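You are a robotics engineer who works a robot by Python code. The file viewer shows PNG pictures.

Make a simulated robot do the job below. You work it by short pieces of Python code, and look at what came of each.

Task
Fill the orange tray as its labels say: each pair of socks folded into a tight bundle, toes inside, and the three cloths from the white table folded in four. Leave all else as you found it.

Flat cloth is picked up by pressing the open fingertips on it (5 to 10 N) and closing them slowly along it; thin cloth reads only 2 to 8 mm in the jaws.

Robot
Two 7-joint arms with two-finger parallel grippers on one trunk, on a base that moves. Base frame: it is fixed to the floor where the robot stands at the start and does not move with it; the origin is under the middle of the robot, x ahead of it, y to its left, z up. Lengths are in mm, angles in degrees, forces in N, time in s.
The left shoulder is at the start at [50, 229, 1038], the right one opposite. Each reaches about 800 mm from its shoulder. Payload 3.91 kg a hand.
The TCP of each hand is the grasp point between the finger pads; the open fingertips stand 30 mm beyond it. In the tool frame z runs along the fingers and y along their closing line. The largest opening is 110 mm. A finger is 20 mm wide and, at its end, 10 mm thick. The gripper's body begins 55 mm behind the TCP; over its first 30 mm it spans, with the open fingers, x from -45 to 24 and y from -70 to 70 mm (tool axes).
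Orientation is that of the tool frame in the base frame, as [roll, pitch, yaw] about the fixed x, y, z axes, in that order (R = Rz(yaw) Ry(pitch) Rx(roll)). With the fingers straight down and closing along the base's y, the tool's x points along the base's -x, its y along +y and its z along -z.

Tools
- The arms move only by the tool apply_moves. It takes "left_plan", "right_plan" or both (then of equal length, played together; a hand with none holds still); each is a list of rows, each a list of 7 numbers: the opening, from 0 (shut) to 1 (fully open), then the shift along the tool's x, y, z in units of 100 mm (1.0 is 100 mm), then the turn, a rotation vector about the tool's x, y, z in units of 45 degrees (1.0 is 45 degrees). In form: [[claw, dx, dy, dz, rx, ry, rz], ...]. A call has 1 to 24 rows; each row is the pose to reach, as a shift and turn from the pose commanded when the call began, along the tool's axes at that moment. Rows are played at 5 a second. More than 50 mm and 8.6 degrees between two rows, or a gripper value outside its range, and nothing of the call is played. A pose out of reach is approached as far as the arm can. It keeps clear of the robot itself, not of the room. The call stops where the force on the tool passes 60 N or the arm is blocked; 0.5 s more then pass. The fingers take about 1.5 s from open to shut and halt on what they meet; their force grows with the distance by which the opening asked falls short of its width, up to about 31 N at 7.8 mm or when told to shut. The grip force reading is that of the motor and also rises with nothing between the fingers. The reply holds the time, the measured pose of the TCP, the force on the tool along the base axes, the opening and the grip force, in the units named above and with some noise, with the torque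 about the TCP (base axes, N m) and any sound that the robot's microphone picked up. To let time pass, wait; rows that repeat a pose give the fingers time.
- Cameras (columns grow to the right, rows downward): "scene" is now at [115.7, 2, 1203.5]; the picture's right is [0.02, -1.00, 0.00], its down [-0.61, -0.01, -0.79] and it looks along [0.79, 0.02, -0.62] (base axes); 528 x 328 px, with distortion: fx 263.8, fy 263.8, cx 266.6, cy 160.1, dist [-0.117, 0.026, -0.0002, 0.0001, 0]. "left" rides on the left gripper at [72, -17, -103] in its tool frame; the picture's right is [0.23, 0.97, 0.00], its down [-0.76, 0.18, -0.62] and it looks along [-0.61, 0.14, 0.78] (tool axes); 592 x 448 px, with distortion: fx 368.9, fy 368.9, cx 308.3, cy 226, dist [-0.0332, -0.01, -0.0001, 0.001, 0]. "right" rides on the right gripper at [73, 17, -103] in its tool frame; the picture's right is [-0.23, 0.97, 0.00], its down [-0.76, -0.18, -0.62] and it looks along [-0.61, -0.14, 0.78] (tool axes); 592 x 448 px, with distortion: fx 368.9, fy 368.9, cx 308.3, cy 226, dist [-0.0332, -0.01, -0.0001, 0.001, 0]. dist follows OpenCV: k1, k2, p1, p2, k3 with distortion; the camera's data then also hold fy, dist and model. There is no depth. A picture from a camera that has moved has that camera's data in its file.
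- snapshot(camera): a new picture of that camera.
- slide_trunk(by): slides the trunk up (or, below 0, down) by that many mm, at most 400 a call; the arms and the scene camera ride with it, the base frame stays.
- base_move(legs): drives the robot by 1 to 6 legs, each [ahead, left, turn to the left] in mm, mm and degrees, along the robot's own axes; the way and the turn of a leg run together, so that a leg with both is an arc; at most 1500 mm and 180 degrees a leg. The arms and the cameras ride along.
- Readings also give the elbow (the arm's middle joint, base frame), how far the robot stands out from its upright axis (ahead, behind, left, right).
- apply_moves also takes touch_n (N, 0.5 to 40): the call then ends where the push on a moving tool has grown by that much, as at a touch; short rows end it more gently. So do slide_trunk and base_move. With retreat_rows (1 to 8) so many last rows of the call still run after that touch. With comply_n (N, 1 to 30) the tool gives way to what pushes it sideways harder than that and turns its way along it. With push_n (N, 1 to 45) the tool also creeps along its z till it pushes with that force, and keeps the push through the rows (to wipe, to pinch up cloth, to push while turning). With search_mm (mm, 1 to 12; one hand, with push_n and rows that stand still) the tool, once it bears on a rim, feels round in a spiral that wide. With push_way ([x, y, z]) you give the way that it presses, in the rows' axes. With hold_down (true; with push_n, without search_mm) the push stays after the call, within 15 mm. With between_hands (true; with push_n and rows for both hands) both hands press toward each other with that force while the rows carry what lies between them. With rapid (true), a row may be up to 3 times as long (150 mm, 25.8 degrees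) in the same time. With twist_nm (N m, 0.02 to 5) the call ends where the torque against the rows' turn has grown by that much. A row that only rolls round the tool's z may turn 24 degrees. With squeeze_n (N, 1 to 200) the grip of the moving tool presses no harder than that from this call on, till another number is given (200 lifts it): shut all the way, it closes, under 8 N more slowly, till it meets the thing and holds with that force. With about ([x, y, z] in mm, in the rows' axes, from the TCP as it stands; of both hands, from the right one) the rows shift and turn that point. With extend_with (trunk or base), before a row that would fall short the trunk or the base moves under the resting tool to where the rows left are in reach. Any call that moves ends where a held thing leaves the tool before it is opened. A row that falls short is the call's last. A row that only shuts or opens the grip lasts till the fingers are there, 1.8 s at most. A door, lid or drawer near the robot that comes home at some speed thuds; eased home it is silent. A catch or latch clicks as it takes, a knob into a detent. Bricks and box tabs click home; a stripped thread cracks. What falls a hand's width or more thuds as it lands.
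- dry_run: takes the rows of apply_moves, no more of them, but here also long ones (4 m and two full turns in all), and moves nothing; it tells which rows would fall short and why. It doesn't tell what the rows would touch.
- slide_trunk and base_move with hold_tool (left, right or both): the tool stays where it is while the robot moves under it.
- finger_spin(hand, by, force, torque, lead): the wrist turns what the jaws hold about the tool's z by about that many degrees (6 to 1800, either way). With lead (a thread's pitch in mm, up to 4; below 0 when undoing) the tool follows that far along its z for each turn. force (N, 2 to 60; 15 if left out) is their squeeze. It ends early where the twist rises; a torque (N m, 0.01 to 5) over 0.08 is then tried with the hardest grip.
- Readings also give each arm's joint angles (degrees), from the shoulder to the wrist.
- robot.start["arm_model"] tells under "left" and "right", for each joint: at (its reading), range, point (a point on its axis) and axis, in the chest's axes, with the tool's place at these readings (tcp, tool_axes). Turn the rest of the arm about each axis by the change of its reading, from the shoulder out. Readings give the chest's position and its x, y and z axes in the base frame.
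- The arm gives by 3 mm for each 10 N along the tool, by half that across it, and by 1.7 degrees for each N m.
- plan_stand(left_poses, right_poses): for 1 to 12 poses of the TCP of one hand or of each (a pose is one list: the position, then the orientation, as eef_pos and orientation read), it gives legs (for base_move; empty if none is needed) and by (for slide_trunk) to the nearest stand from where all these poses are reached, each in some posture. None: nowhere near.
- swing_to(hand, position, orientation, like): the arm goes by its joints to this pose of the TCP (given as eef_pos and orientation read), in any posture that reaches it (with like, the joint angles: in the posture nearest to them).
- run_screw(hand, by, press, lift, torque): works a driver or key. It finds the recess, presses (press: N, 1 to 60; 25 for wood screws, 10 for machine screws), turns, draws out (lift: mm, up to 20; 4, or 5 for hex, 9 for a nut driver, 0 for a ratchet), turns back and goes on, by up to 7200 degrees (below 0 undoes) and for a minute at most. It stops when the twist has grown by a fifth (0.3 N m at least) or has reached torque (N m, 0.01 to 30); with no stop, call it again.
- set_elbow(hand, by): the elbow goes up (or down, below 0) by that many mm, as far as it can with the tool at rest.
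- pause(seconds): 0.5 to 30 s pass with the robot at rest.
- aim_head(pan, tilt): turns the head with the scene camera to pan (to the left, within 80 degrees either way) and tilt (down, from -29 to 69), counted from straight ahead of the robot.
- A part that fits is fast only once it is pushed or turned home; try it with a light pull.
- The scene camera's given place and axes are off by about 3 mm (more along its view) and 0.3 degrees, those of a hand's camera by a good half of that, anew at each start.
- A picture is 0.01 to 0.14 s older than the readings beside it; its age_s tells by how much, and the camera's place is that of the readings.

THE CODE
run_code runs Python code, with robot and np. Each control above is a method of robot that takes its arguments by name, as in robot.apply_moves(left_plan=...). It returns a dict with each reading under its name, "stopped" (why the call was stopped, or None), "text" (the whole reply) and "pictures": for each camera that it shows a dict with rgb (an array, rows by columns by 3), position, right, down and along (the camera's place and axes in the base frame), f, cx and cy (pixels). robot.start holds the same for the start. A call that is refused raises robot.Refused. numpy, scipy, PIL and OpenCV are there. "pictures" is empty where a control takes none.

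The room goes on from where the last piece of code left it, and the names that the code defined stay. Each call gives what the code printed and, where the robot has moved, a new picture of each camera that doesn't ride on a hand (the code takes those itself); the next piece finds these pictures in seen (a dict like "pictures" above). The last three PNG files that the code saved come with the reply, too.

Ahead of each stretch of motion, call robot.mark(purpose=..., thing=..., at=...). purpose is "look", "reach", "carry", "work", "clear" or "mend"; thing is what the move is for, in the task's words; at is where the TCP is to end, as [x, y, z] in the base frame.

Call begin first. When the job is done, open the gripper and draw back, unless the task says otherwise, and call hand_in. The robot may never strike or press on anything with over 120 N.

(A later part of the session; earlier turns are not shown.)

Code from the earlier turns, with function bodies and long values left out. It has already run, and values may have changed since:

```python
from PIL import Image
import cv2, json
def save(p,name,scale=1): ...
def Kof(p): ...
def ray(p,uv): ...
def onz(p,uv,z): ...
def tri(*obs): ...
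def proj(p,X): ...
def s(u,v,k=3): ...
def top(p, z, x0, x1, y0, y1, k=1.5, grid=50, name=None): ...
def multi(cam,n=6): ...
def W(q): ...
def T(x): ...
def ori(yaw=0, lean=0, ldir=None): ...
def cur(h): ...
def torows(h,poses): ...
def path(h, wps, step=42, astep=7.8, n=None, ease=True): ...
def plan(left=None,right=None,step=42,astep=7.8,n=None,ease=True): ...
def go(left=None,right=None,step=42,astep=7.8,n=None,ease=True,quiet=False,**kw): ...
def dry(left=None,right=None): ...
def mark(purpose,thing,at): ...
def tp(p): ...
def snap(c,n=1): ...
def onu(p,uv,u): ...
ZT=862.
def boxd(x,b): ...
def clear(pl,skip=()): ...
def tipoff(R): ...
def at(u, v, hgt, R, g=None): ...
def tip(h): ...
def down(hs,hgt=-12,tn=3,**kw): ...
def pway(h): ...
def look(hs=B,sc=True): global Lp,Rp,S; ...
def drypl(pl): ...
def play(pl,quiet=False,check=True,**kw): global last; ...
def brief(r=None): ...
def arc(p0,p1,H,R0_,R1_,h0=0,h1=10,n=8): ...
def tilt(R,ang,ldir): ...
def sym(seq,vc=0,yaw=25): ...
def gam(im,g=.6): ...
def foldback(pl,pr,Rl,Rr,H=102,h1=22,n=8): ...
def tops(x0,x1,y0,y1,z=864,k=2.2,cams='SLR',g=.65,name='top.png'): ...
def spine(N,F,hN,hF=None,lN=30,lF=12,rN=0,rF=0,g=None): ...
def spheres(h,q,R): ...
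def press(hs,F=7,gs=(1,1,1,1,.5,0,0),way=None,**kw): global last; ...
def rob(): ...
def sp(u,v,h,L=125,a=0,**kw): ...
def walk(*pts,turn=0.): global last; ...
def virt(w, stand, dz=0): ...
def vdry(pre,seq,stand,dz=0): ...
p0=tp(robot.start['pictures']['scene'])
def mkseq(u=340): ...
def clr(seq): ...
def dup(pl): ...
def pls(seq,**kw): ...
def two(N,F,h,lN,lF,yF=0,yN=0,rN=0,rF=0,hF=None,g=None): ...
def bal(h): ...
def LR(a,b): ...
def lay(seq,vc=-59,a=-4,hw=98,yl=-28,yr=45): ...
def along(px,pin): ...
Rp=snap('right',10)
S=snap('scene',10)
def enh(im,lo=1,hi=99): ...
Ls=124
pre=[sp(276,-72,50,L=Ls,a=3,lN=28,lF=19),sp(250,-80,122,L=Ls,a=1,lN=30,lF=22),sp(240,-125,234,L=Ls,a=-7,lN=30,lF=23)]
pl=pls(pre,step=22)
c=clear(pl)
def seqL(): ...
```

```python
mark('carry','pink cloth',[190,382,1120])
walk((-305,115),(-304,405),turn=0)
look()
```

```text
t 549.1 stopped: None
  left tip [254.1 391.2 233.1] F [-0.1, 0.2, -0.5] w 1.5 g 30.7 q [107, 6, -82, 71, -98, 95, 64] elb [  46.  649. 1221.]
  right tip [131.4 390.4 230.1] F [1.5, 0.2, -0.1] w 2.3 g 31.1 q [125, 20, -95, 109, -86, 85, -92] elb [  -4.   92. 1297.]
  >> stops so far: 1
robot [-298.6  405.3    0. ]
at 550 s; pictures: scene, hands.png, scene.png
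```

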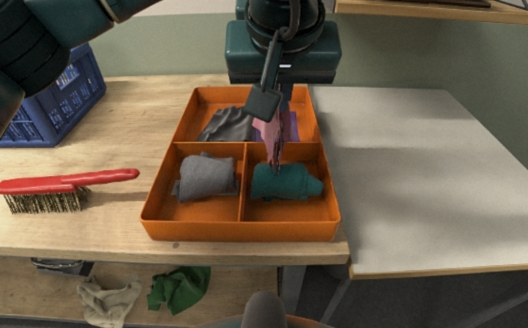

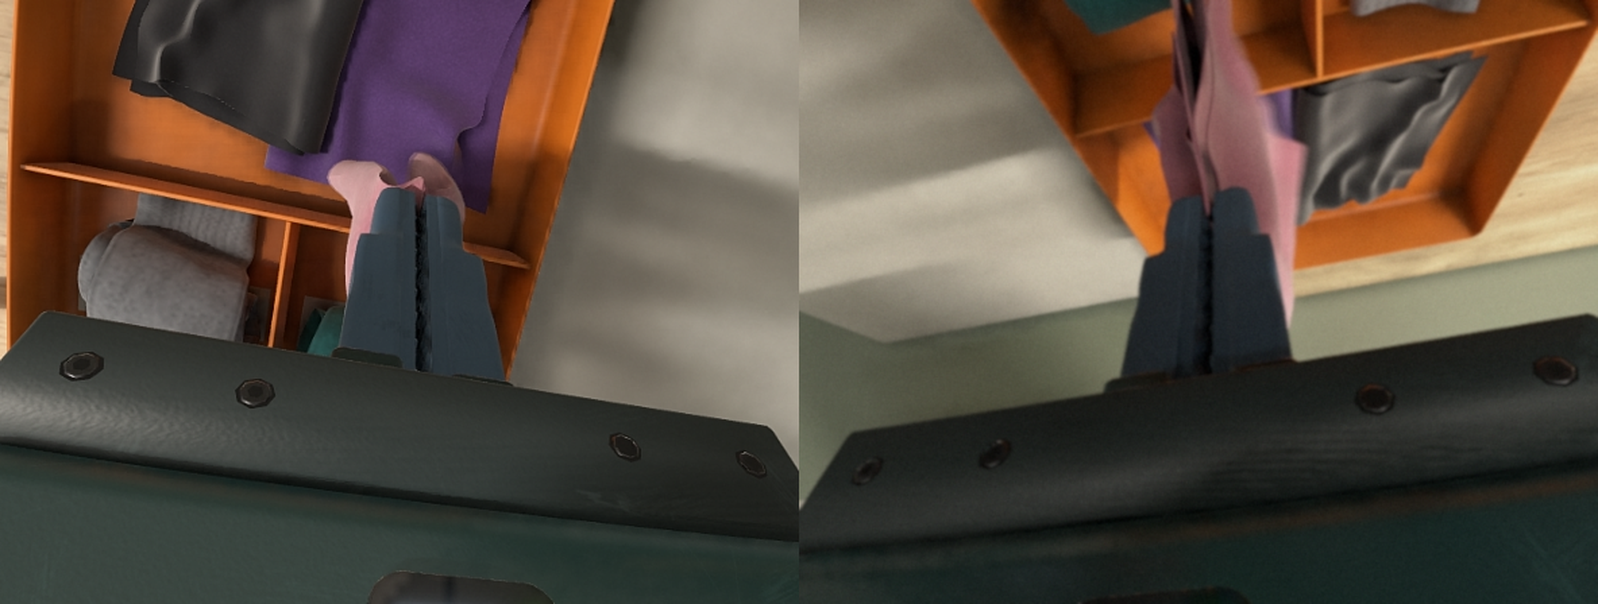

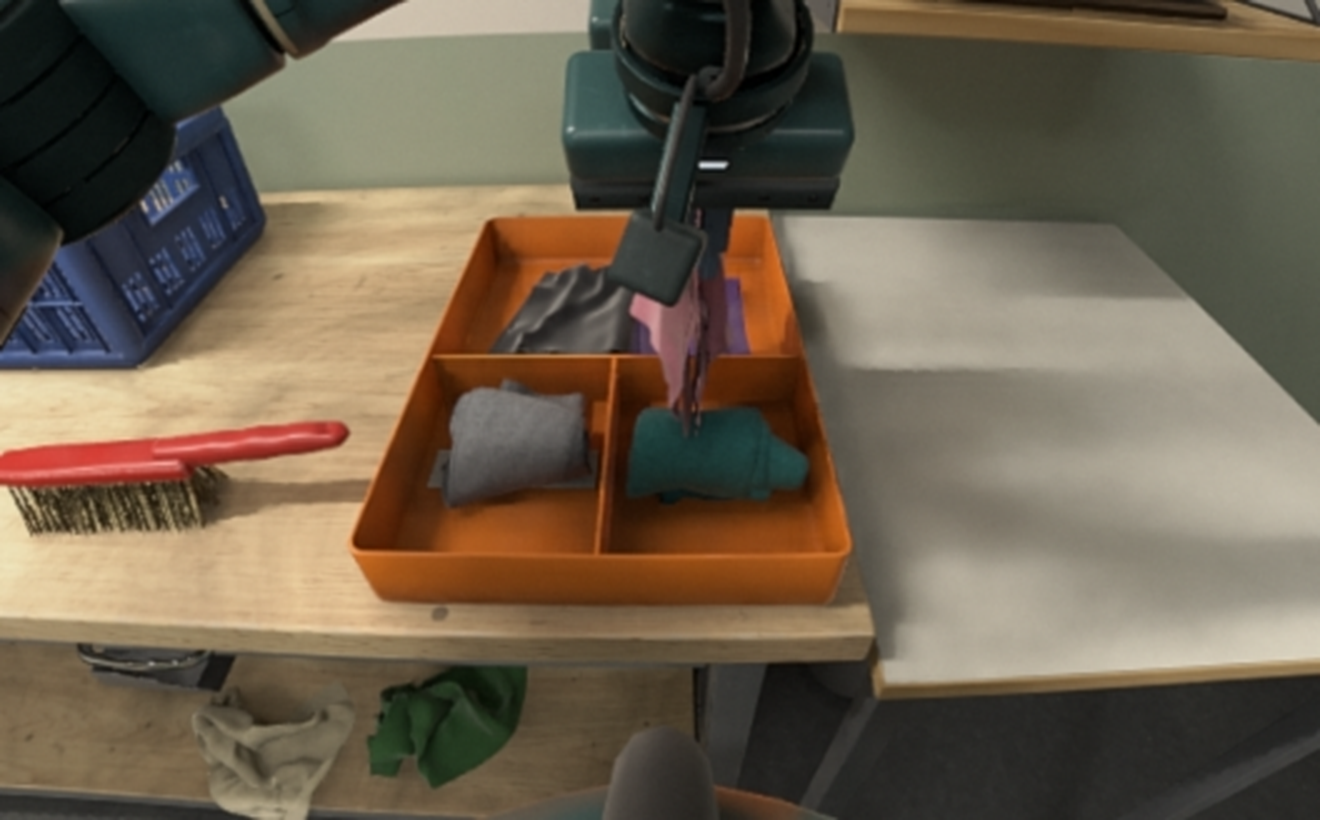

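```python
print([onz(S,s(*px,k=2.5),962).round() for px in [(351,548),(850,550),(431,357)]],(onu(S,s(688,436,k=2.5),125)-[0,0,ZT]).round())
seq=seqL()
pl=pls(seq[:5],step=24); dup(pl)
mark('carry','pink cloth',(seq[-1][0][0]+seq[-1][1][0])/2)
play(pl); look()
```

```text
[array([ 40., 597., 962.]), array([ 41., 298., 962.]), array([226., 597., 962.])] [125. 393. 112.]
{'l:shelf': (36, 6), 'l:trayB': (62, 15), 'r:socks': (48, 15), 'hands': (24, 8)} every row is in reach
t 554.2 stopped: None
  left tip [409.5 510.3 122.1] F [-0.1, 0.2, -0.5] w 1.5 g 30.9 q [94, 9, -83, 39, -100, 74, 32] elb [  59.  666. 1147.]
  right tip [285.9 509.9 122.4] F [1.3, 0.1, -0.2] w 2.3 g 31.1 q [103, -2, -99, 64, -93, 66, -108] elb [  53.  205. 1192.]
  >> stops so far: 1
at 554 s; pictures: scene, hands.png, scene.png
```

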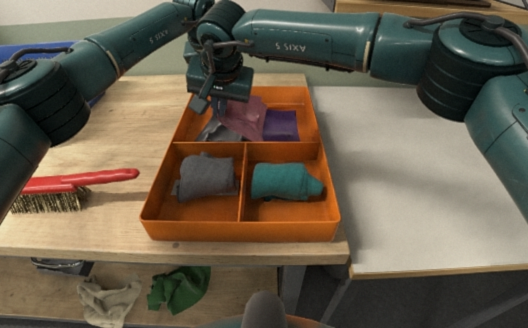

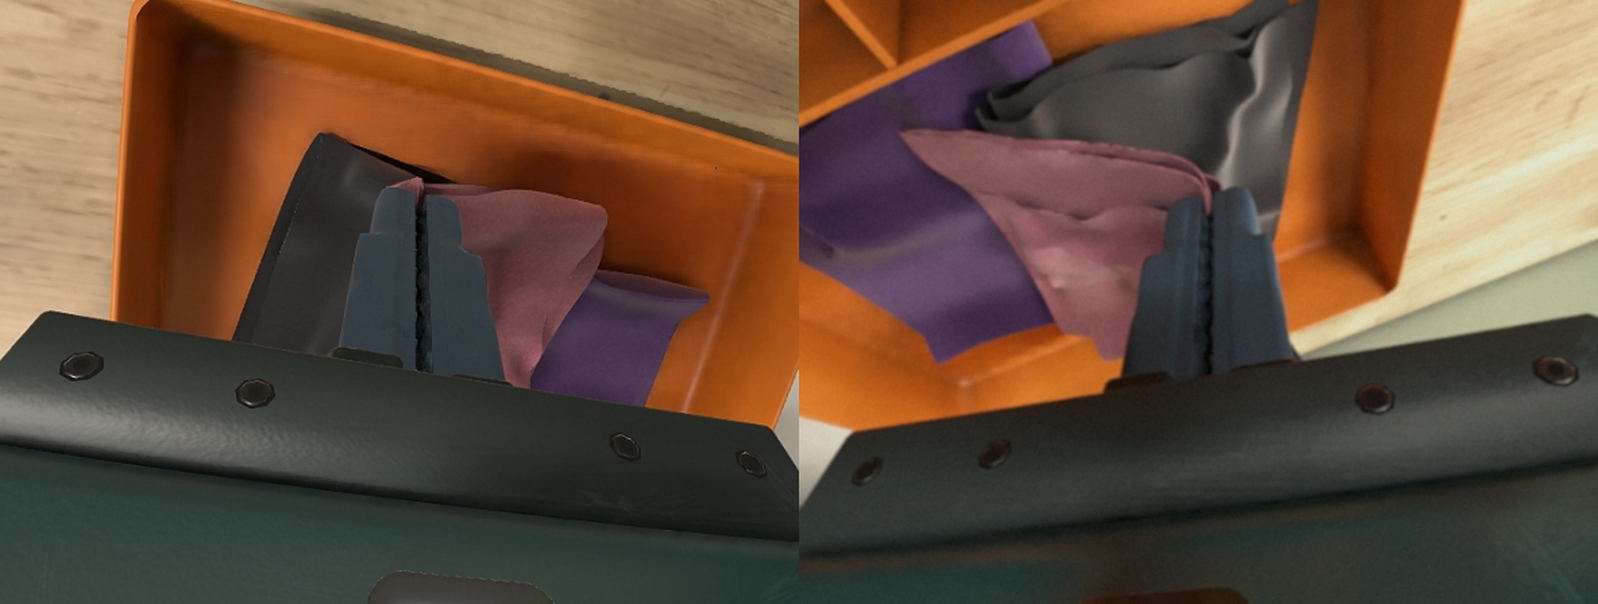

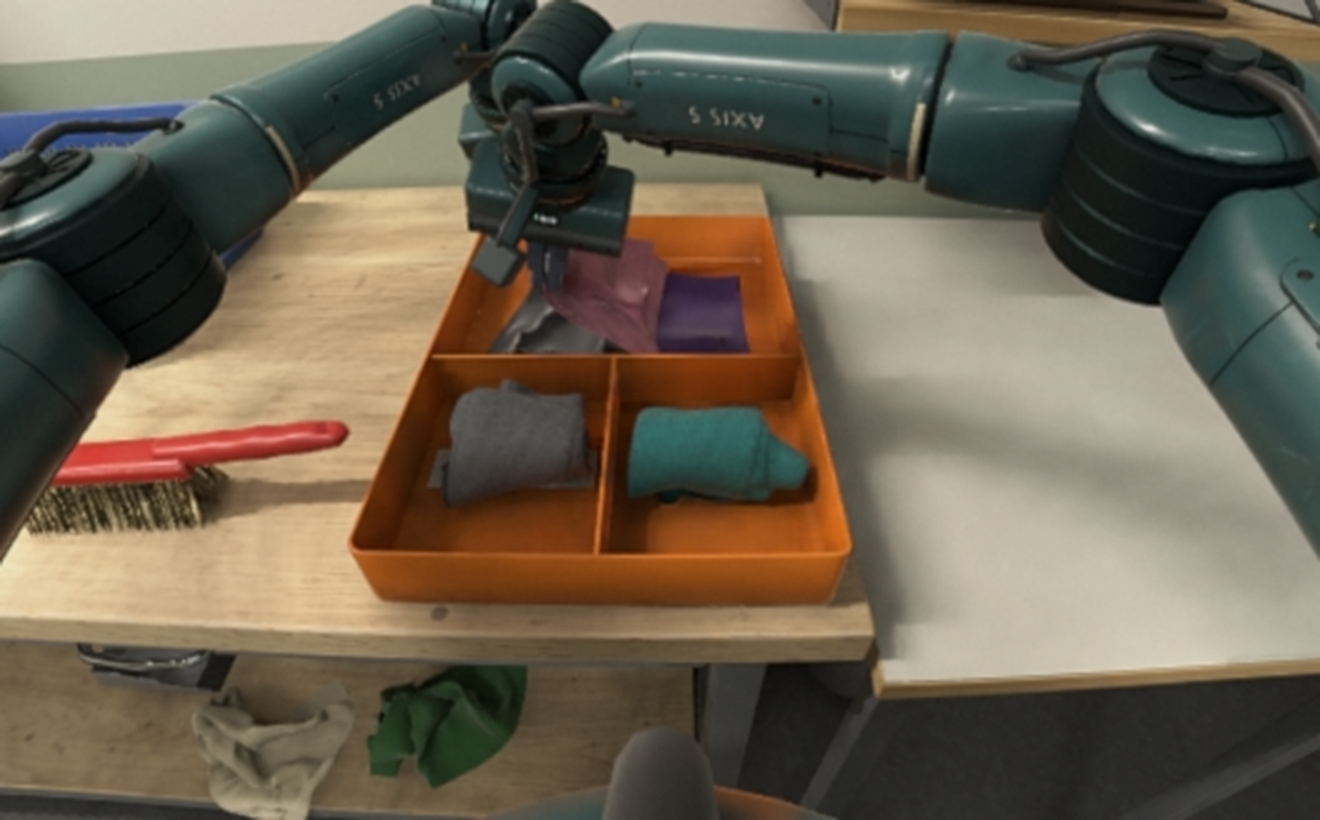

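```python
seq2=[sp(349,545,98,L=Ls,lN=24,lF=23,rF=3,rN=14),sp(349,563,74,L=Ls,lN=24,lF=22,rF=0,rN=15)]
pl=pls(seq2,step=14); dup(pl)
play(pl); look(sc=False)
tops(240,470,400,610,z=925,k=2.4,cams='SLR',g=.7)
```

```text
{'l:trayL': (19, 6), 'l:trayB': (49, 5), 'r:socks': (26, 6), 'r:trayL': (23, 6), 'hands': (25, 3)} every row is in reach
t 556.5 stopped: None
  left tip [411.  562.7  74.2] F [0.0, 0.2, -0.3] w 1.5 g 31.0 q [90, 12, -86, 38, -103, 73, 27] elb [  59.  677. 1129.]
  right tip [286.6 562.6  74.3] F [1.0, 0.0, -0.1] w 2.3 g 31.0 q [97, -11, -100, 53, -94, 62, -110] elb [  50.  254. 1157.]
  >> stops so far: 1
at 557 s; pictures: scene, hands.png, top.png
```

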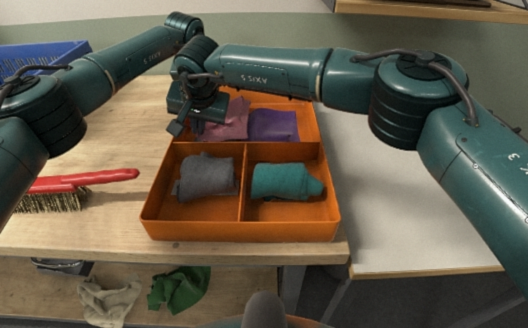

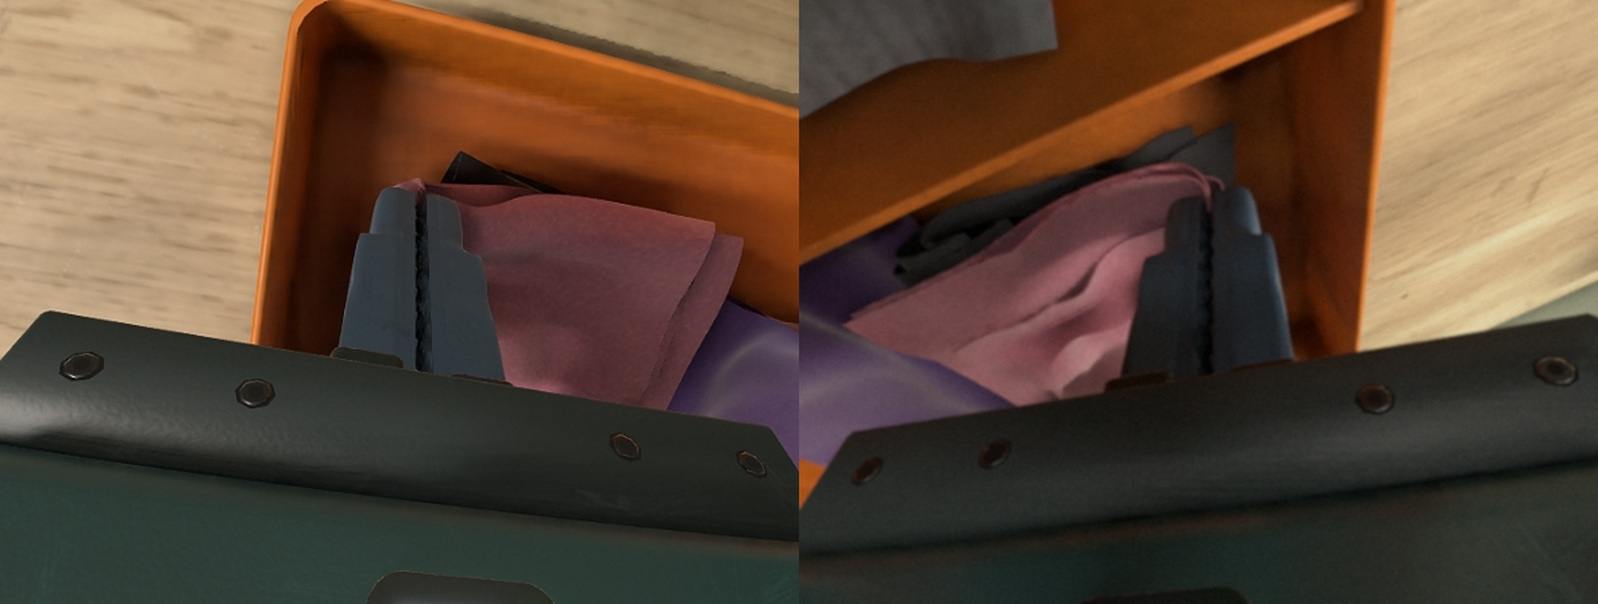

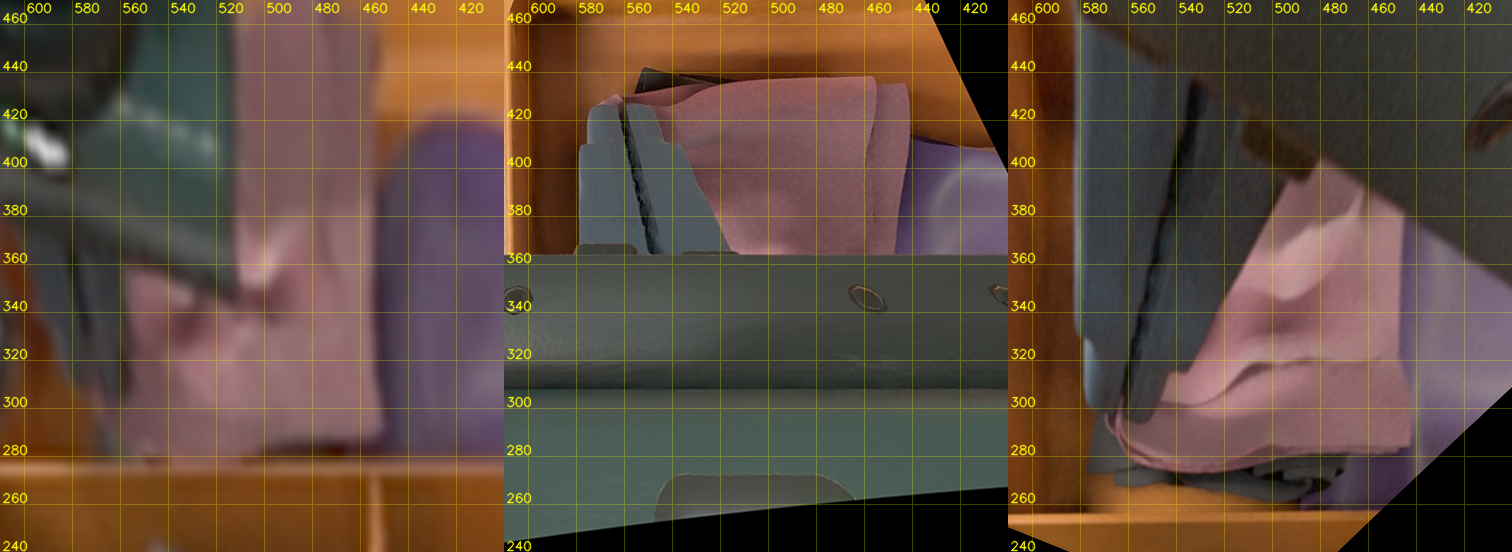

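```python
Rp=snap('right',12); Lp=snap('left',6)
a=cv2.resize(gam(Rp['rgb'],.5)[60:320,0:400],None,fx=3.8,fy=3.8,interpolation=cv2.INTER_CUBIC)
Image.fromarray(a).save('crop.png')
for z in (908,920,935):
    print(z,[onz(Rp,s(x-799,y,k=1.35),z).round().tolist() for x,y in [(1234,125),(1192,128),(897,270),(900,250),(848,325)]])
print(onz(Lp,s(460,151,k=1.35),910).round())
```

```text
908 [[290.0, 581.0, 908.0], [284.0, 567.0, 908.0], [289.0, 459.0, 908.0], [281.0, 466.0, 908.0], [303.0, 426.0, 908.0]]
920 [[279.0, 578.0, 920.0], [274.0, 566.0, 920.0], [278.0, 468.0, 920.0], [271.0, 474.0, 920.0], [290.0, 439.0, 920.0]]
935 [[265.0, 575.0, 935.0], [260.0, 565.0, 935.0], [264.0, 479.0, 935.0], [258.0, 485.0, 935.0], [275.0, 454.0, 935.0]]
[442. 549. 910.]
at 557 s; pictures: crop.png
```

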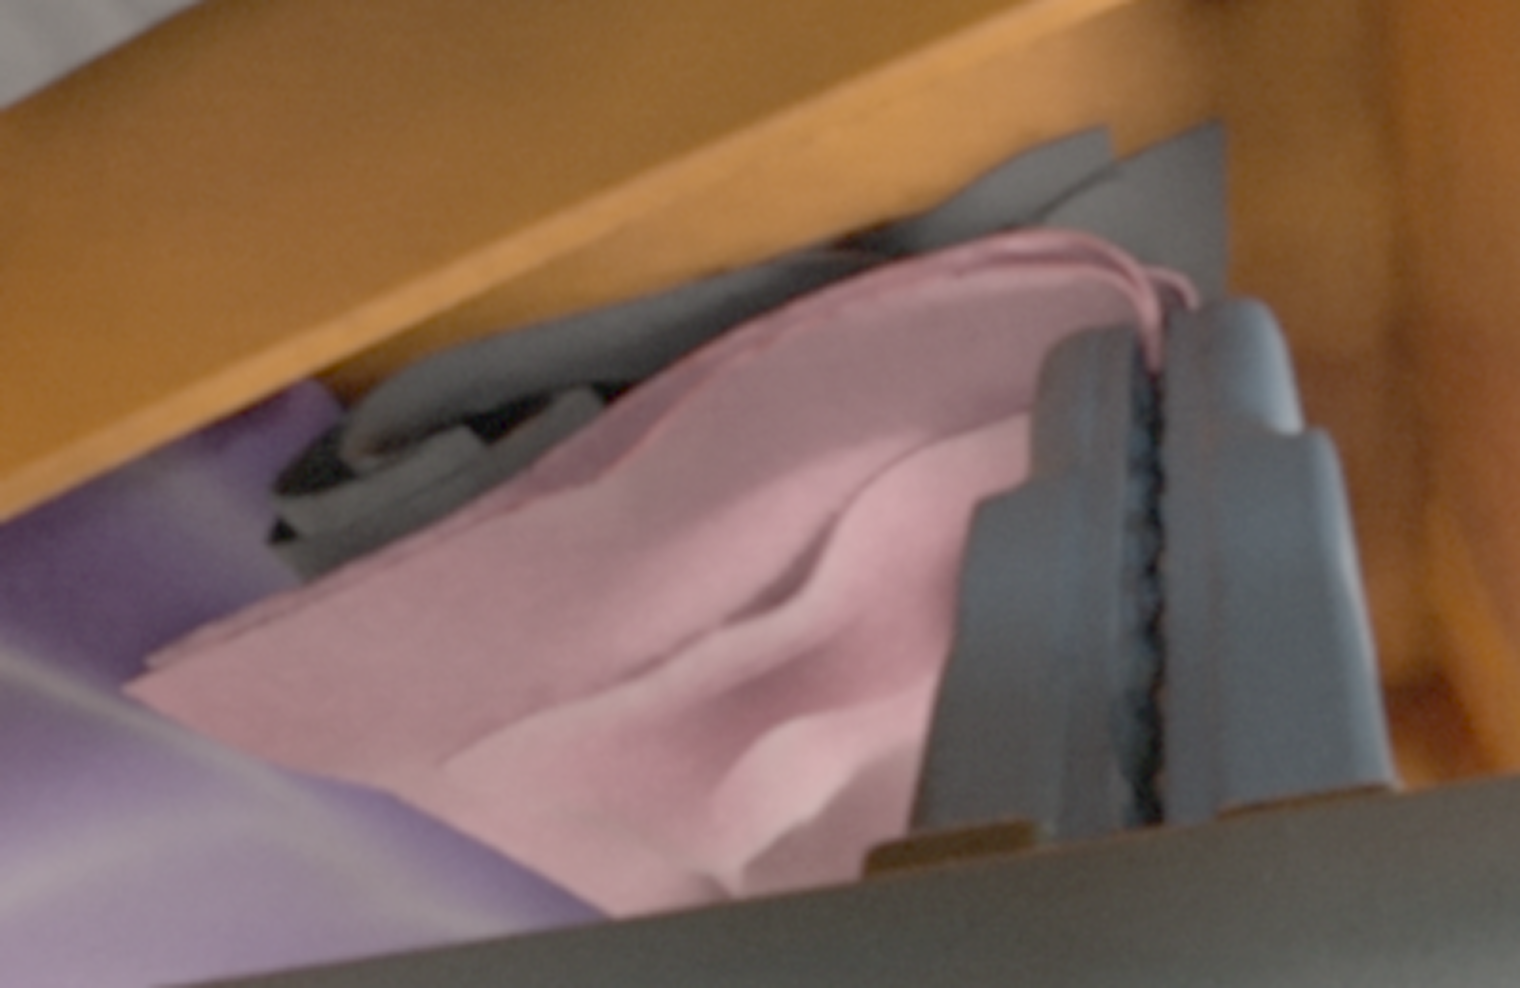

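```python
fin=sp(349,560,66,L=Ls,lN=24,lF=22,rF=0,rN=15)
play(pls([fin],step=8),touch_n=4,quiet=True)
mark('clear','pink cloth',[280,500,1060])
go([(None,None,.22)],[(None,None,.22)],quiet=True)
seq=[sp(347,560,100,L=Ls,lN=25,lF=22,rF=0,rN=15),two([200,480],[335,505],192,28,22,-8,yN=-4,rF=2,rN=8)]
pl=pls(seq,step=30); dup(pl)
play(pl); look()
tops(220,480,300,620,z=920,k=1.7,cams='SLR',g=.7)
```

```text
{'l:trayL': (22, 0), 'l:trayB': (50, 0), 'r:socks': (28, 0), 'r:trayL': (27, 0), 'hands': (25, 0)} every row is in reach
t 560.4 stopped: None
  left tip [335.8 504.3 192.8] F [-0.1, 0.3, -0.5] w 23.6 g 0.1 q [101, 18, -82, 63, -98, 86, 37] elb [  46.  714. 1184.]
  right tip [200.1 480.  192.1] F [1.2, 0.2, 0.0] w 24.3 g 0.0 q [115, 5, -97, 87, -92, 78, -91] elb [  32.  167. 1256.]
  >> stops so far: 1
at 560 s; pictures: scene, hands.png, scene.png, top.png
```

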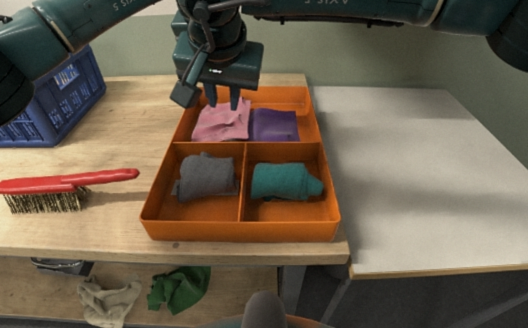

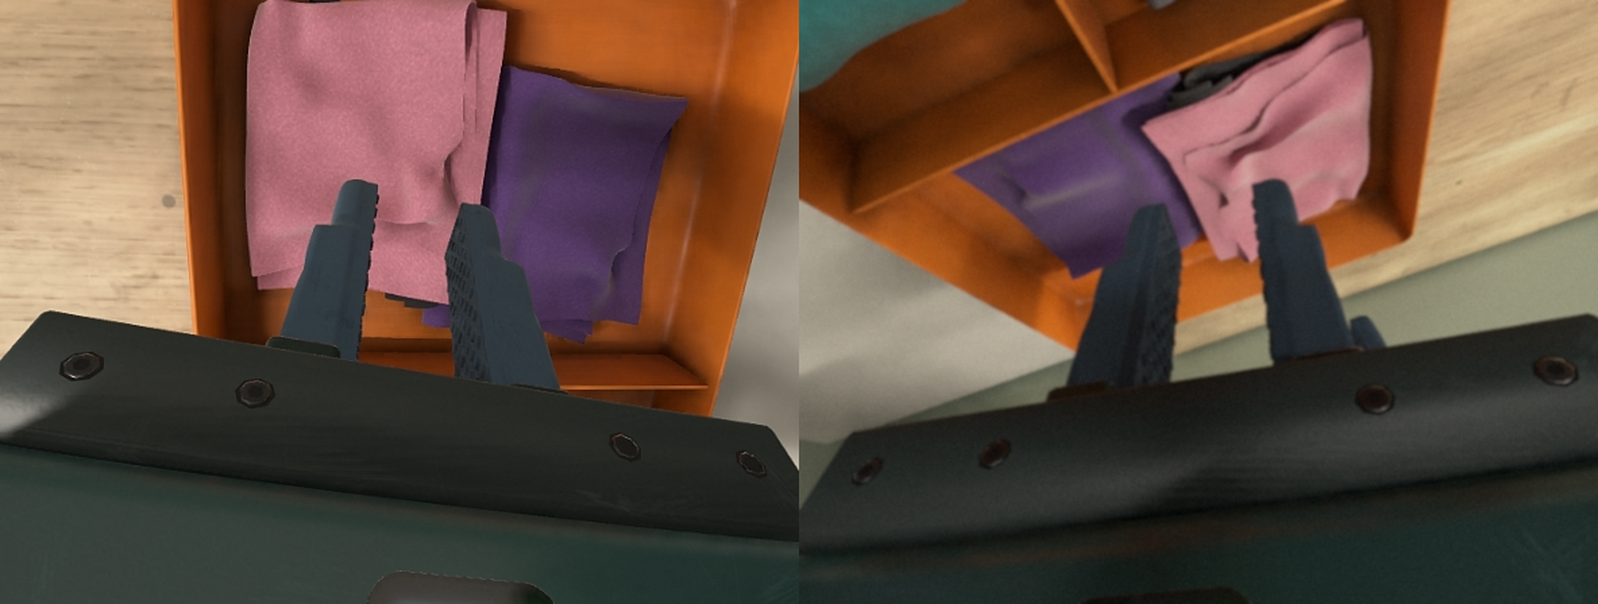

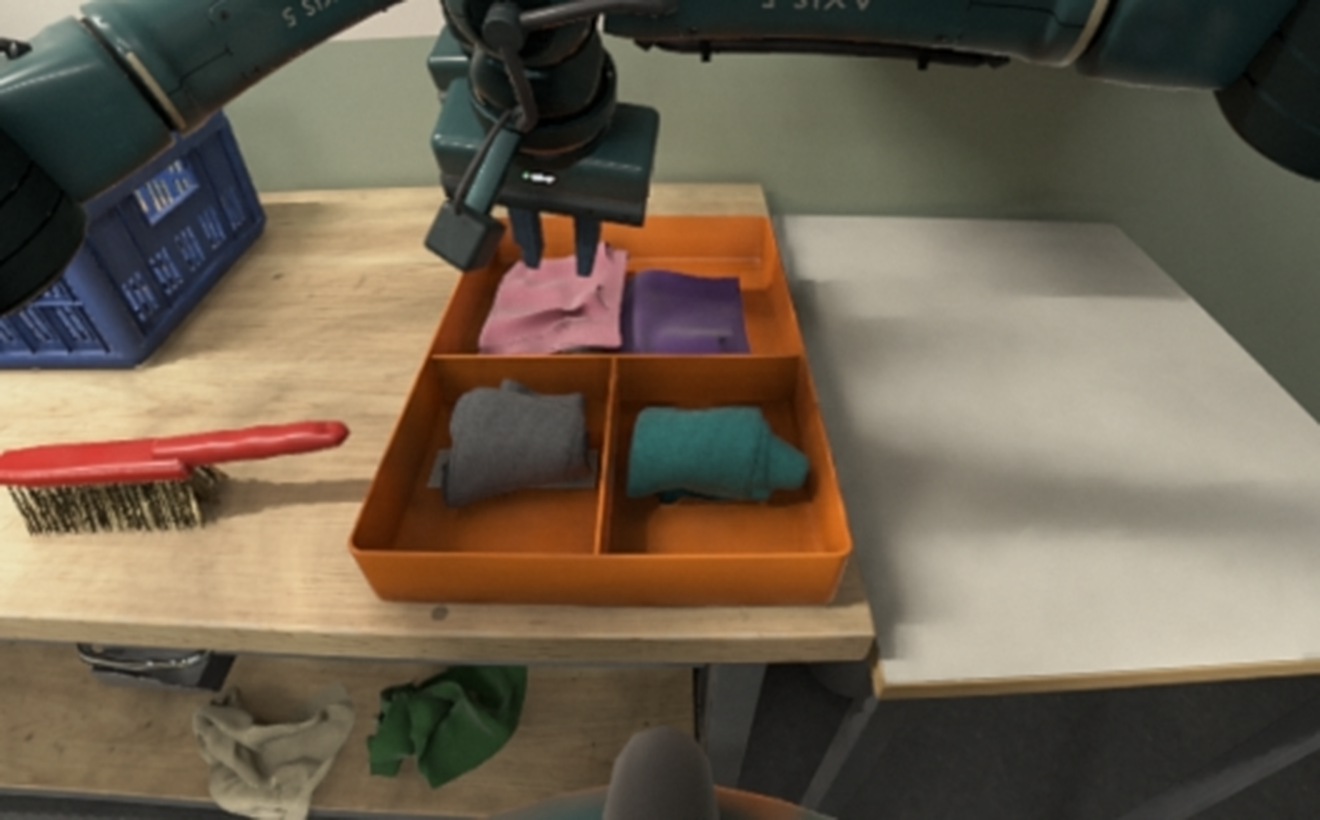

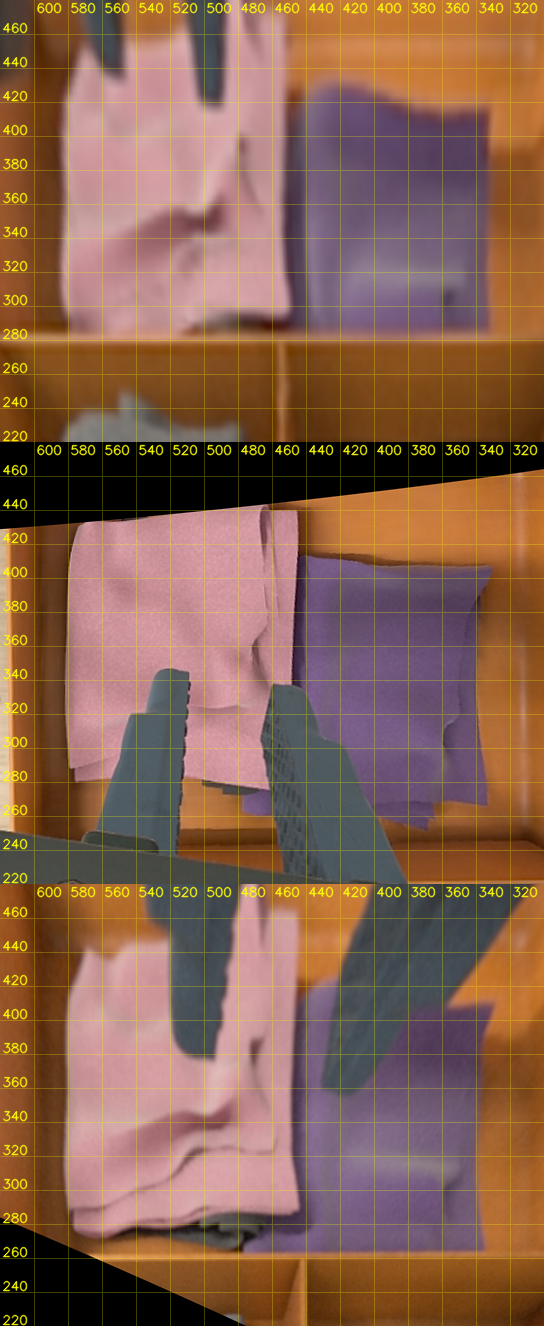

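```python
a=two([120,330],[270,520],215,28,22,-8,yN=-4,rF=2,rN=8,g=.6); b=two([90,225],[175,490],225,26,22,-10,yN=-4,rF=2,rN=8,g=1)
pl=pls([a,b],step=34); dup(pl)
assert clear(pl).get('hands',(99,))[0]>15
mark('clear','orange tray',b[0][0])
play(pl); look()
```

```text
{'hands': (46, 0)} every row is in reach
t 562.9 stopped: None
  left tip [174.6 491.6 224.3] F [0.0, 0.3, -0.4] w 109.8 g 0.0 q [105, 32, -77, 104, -92, 95, 62] elb [  13.  784. 1199.]
  right tip [ 89.4 225.5 224.9] F [1.1, 0.1, -0.3] w 109.8 g 0.1 q [125, 58, -92, 129, -82, 86, -102] elb [ -99.  -75. 1229.]
  >> stops so far: 1
at 563 s; pictures: scene, hands.png, scene.png
```

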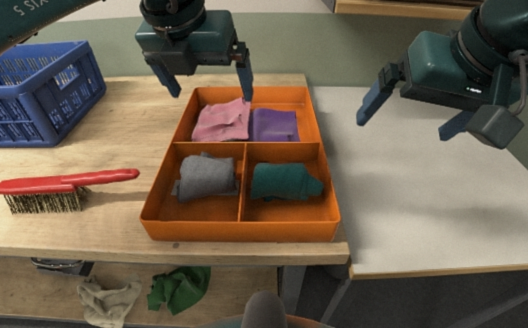

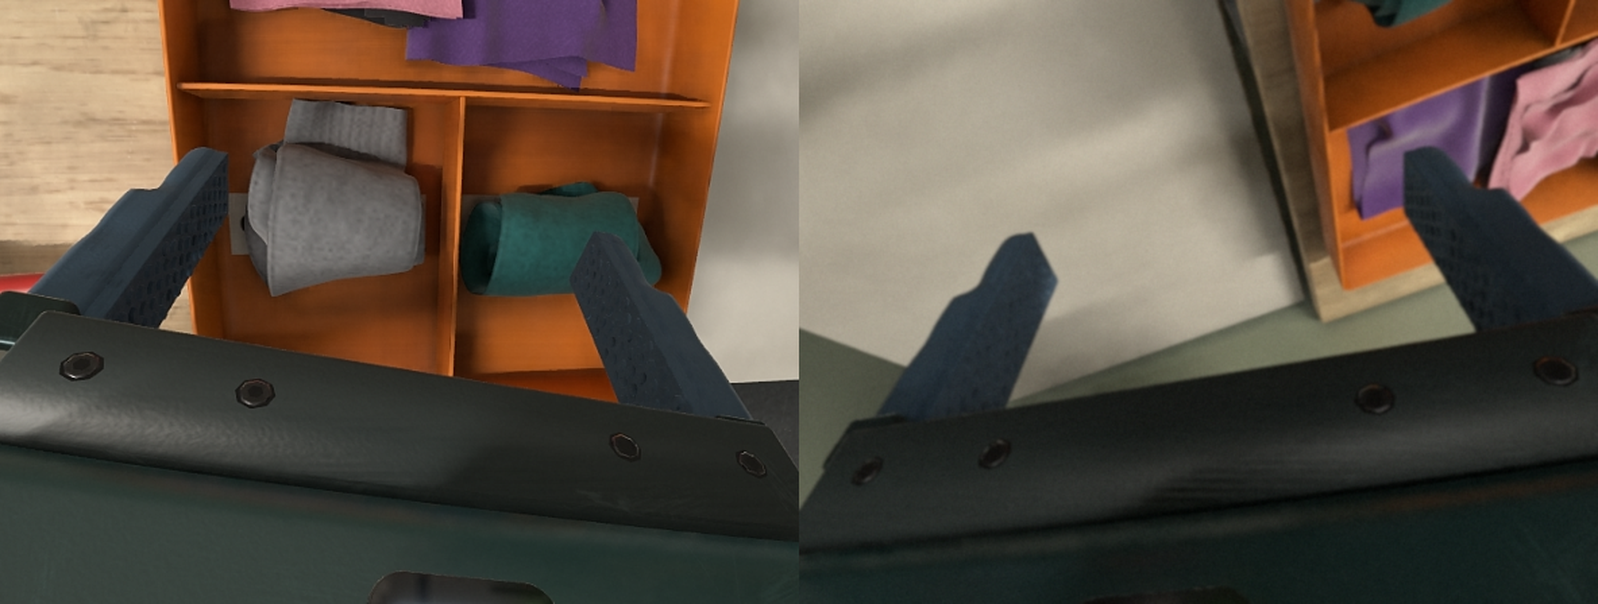

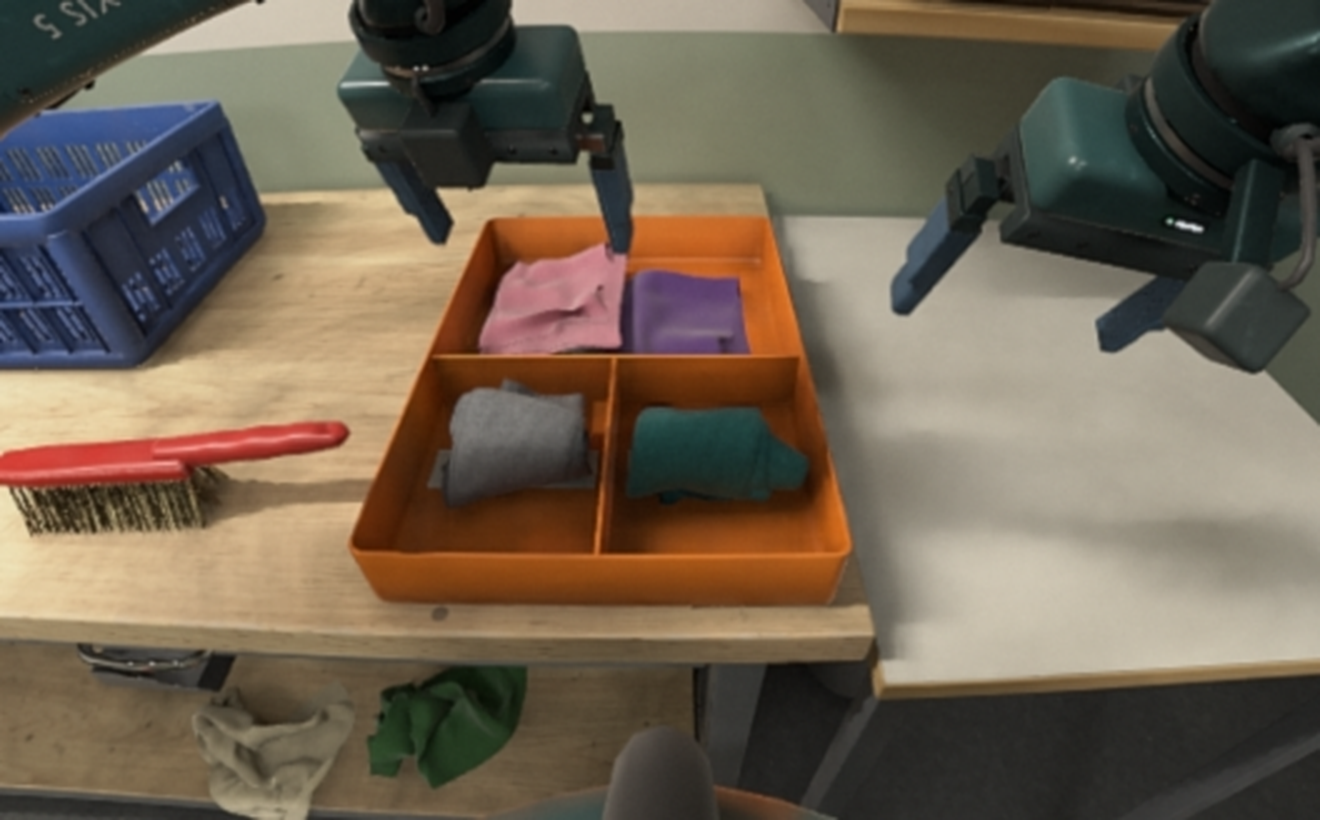

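```python
S=snap('scene',12); Lp=snap('left',8)
Image.fromarray(cv2.resize(gam(S['rgb'],.7)[80:245,135:350],None,fx=6,fy=6,interpolation=cv2.INTER_CUBIC)).save('crop.png')
Image.fromarray(cv2.resize(gam(Lp['rgb'],.55)[0:270,130:550],None,fx=3.2,fy=3.2,interpolation=cv2.INTER_CUBIC)).save('hands.png')
print('brush tip',tri((p0,s(173,257,k=2.5)),(S,s(348,432,k=2.5))))
print('tray near-left rim',onz(p0,s(179,305,k=2.5),962).round(),onz(S,s(351,548,k=2.5),962).round(),'near-right',onz(p0,s(556,260,k=2.5),962).round(),onz(S,s(850,550,k=2.5),962).round())
```

```text
brush tip (array([136.3, 631.4, 965.7]), [1.1, 1.1])
tray near-left rim [ 43. 594. 962.] [ 40. 597. 962.] near-right [ 40. 290. 962.] [ 41. 298. 962.]
at 563 s; pictures: crop.png, hands.png
```

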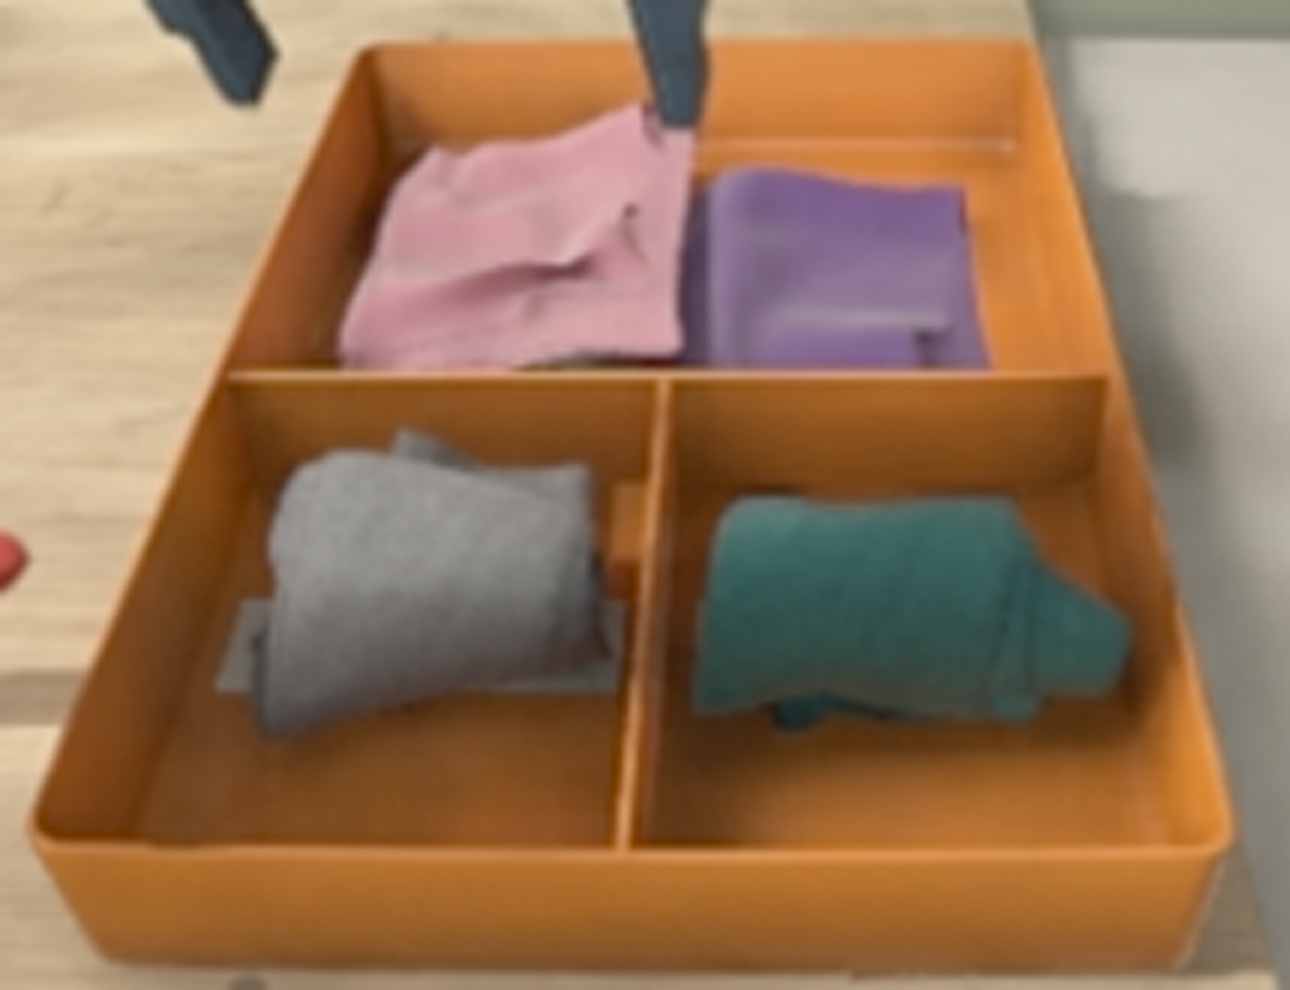

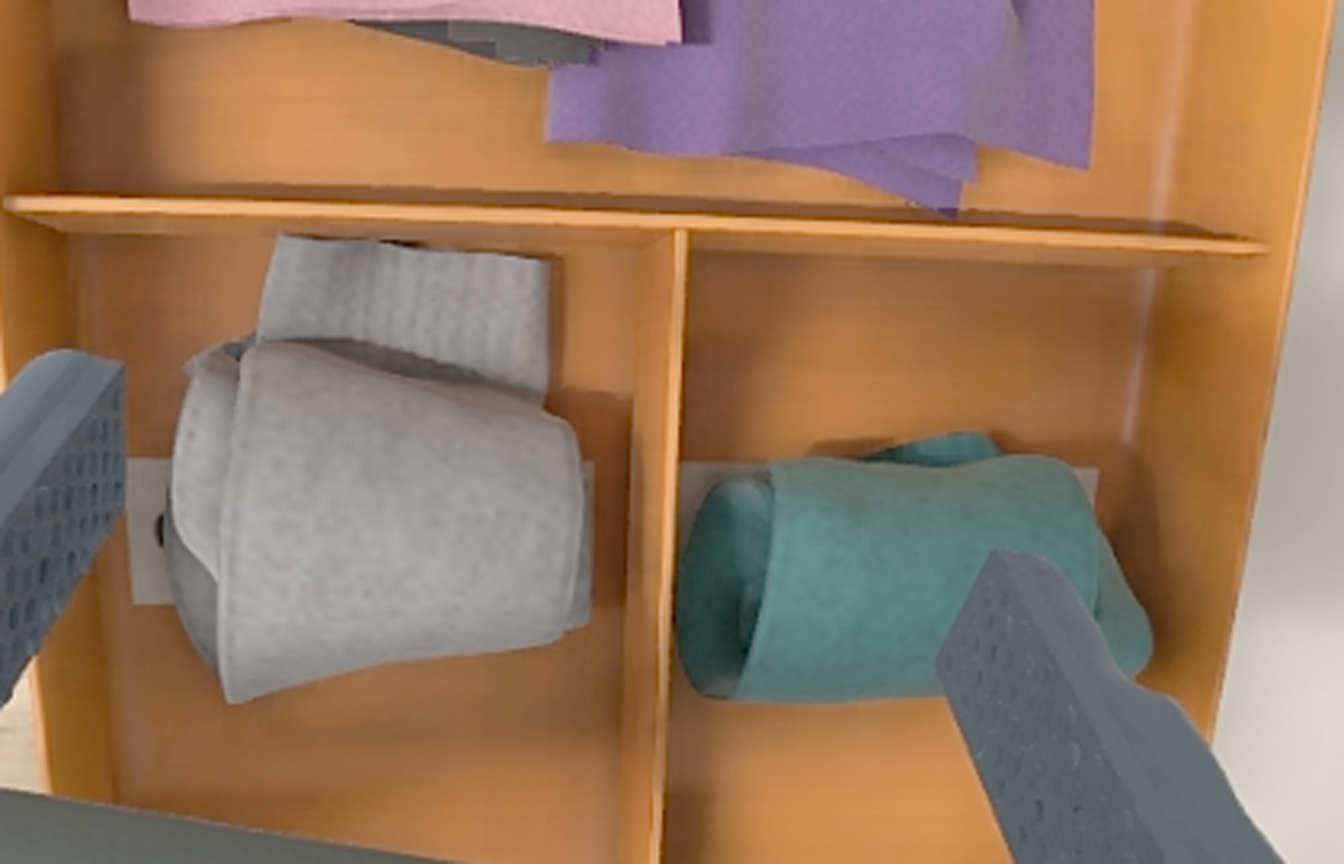

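```python
sc=lambda x,y:(135+(x+.5)/6-.5,80+(y+.5)/6-.5)
lc=lambda x,y:(130+(x+.5)/3.2-.5,(y+.5)/3.2-.5)
print('cone tip',tri((S,sc(1130,635)),(Lp,lc(1152,640))))
print('outer right edge',tri((S,sc(1015,540)),(Lp,lc(1097,545))),'left end',tri((S,sc(697,705)),(Lp,lc(715,697))))
print('divider',onz(Lp,lc(682,232),962).round(),onz(Lp,lc(658,800),962).round(),'right rim',onz(Lp,lc(1280,350),962).round(),onz(Lp,lc(1225,690),962).round(),onz(S,sc(1185,610),962).round())
tops(60,230,280,470,z=932,k=4,cams='SL',g=.55)
```

```text
cone tip (array([133. , 304.5, 938.8]), [1.5, 1.5])
outer right edge (array([161. , 336.1, 952.4]), [3.1, 3.1]) left end (array([113.4, 430.6, 930.8]), [3.8, 3.8])
divider [231. 450. 962.] [ 96. 448. 962.] right rim [213. 297. 962.] [125. 294. 962.] [120. 295. 962.]
at 563 s; pictures: top.png
```

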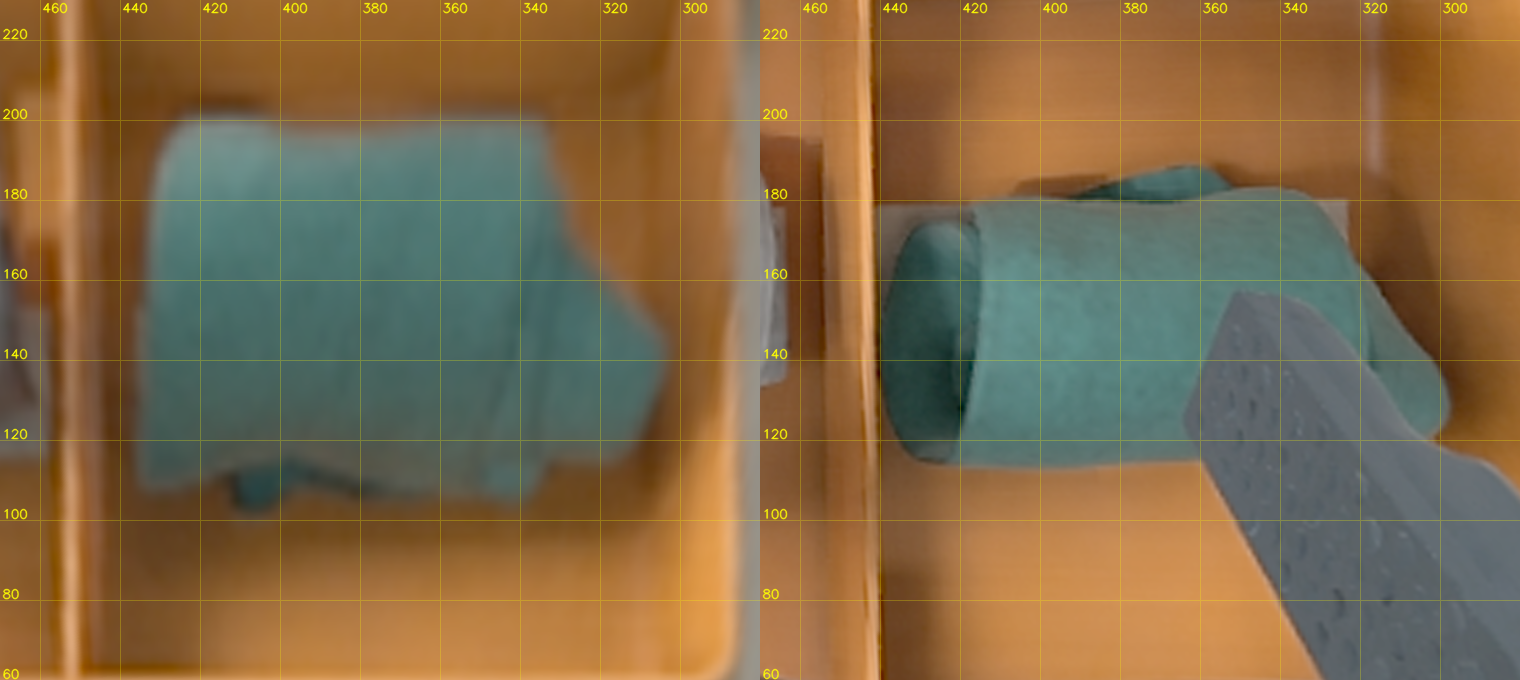

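Request:
hand_in()

```text
Handed in.
```

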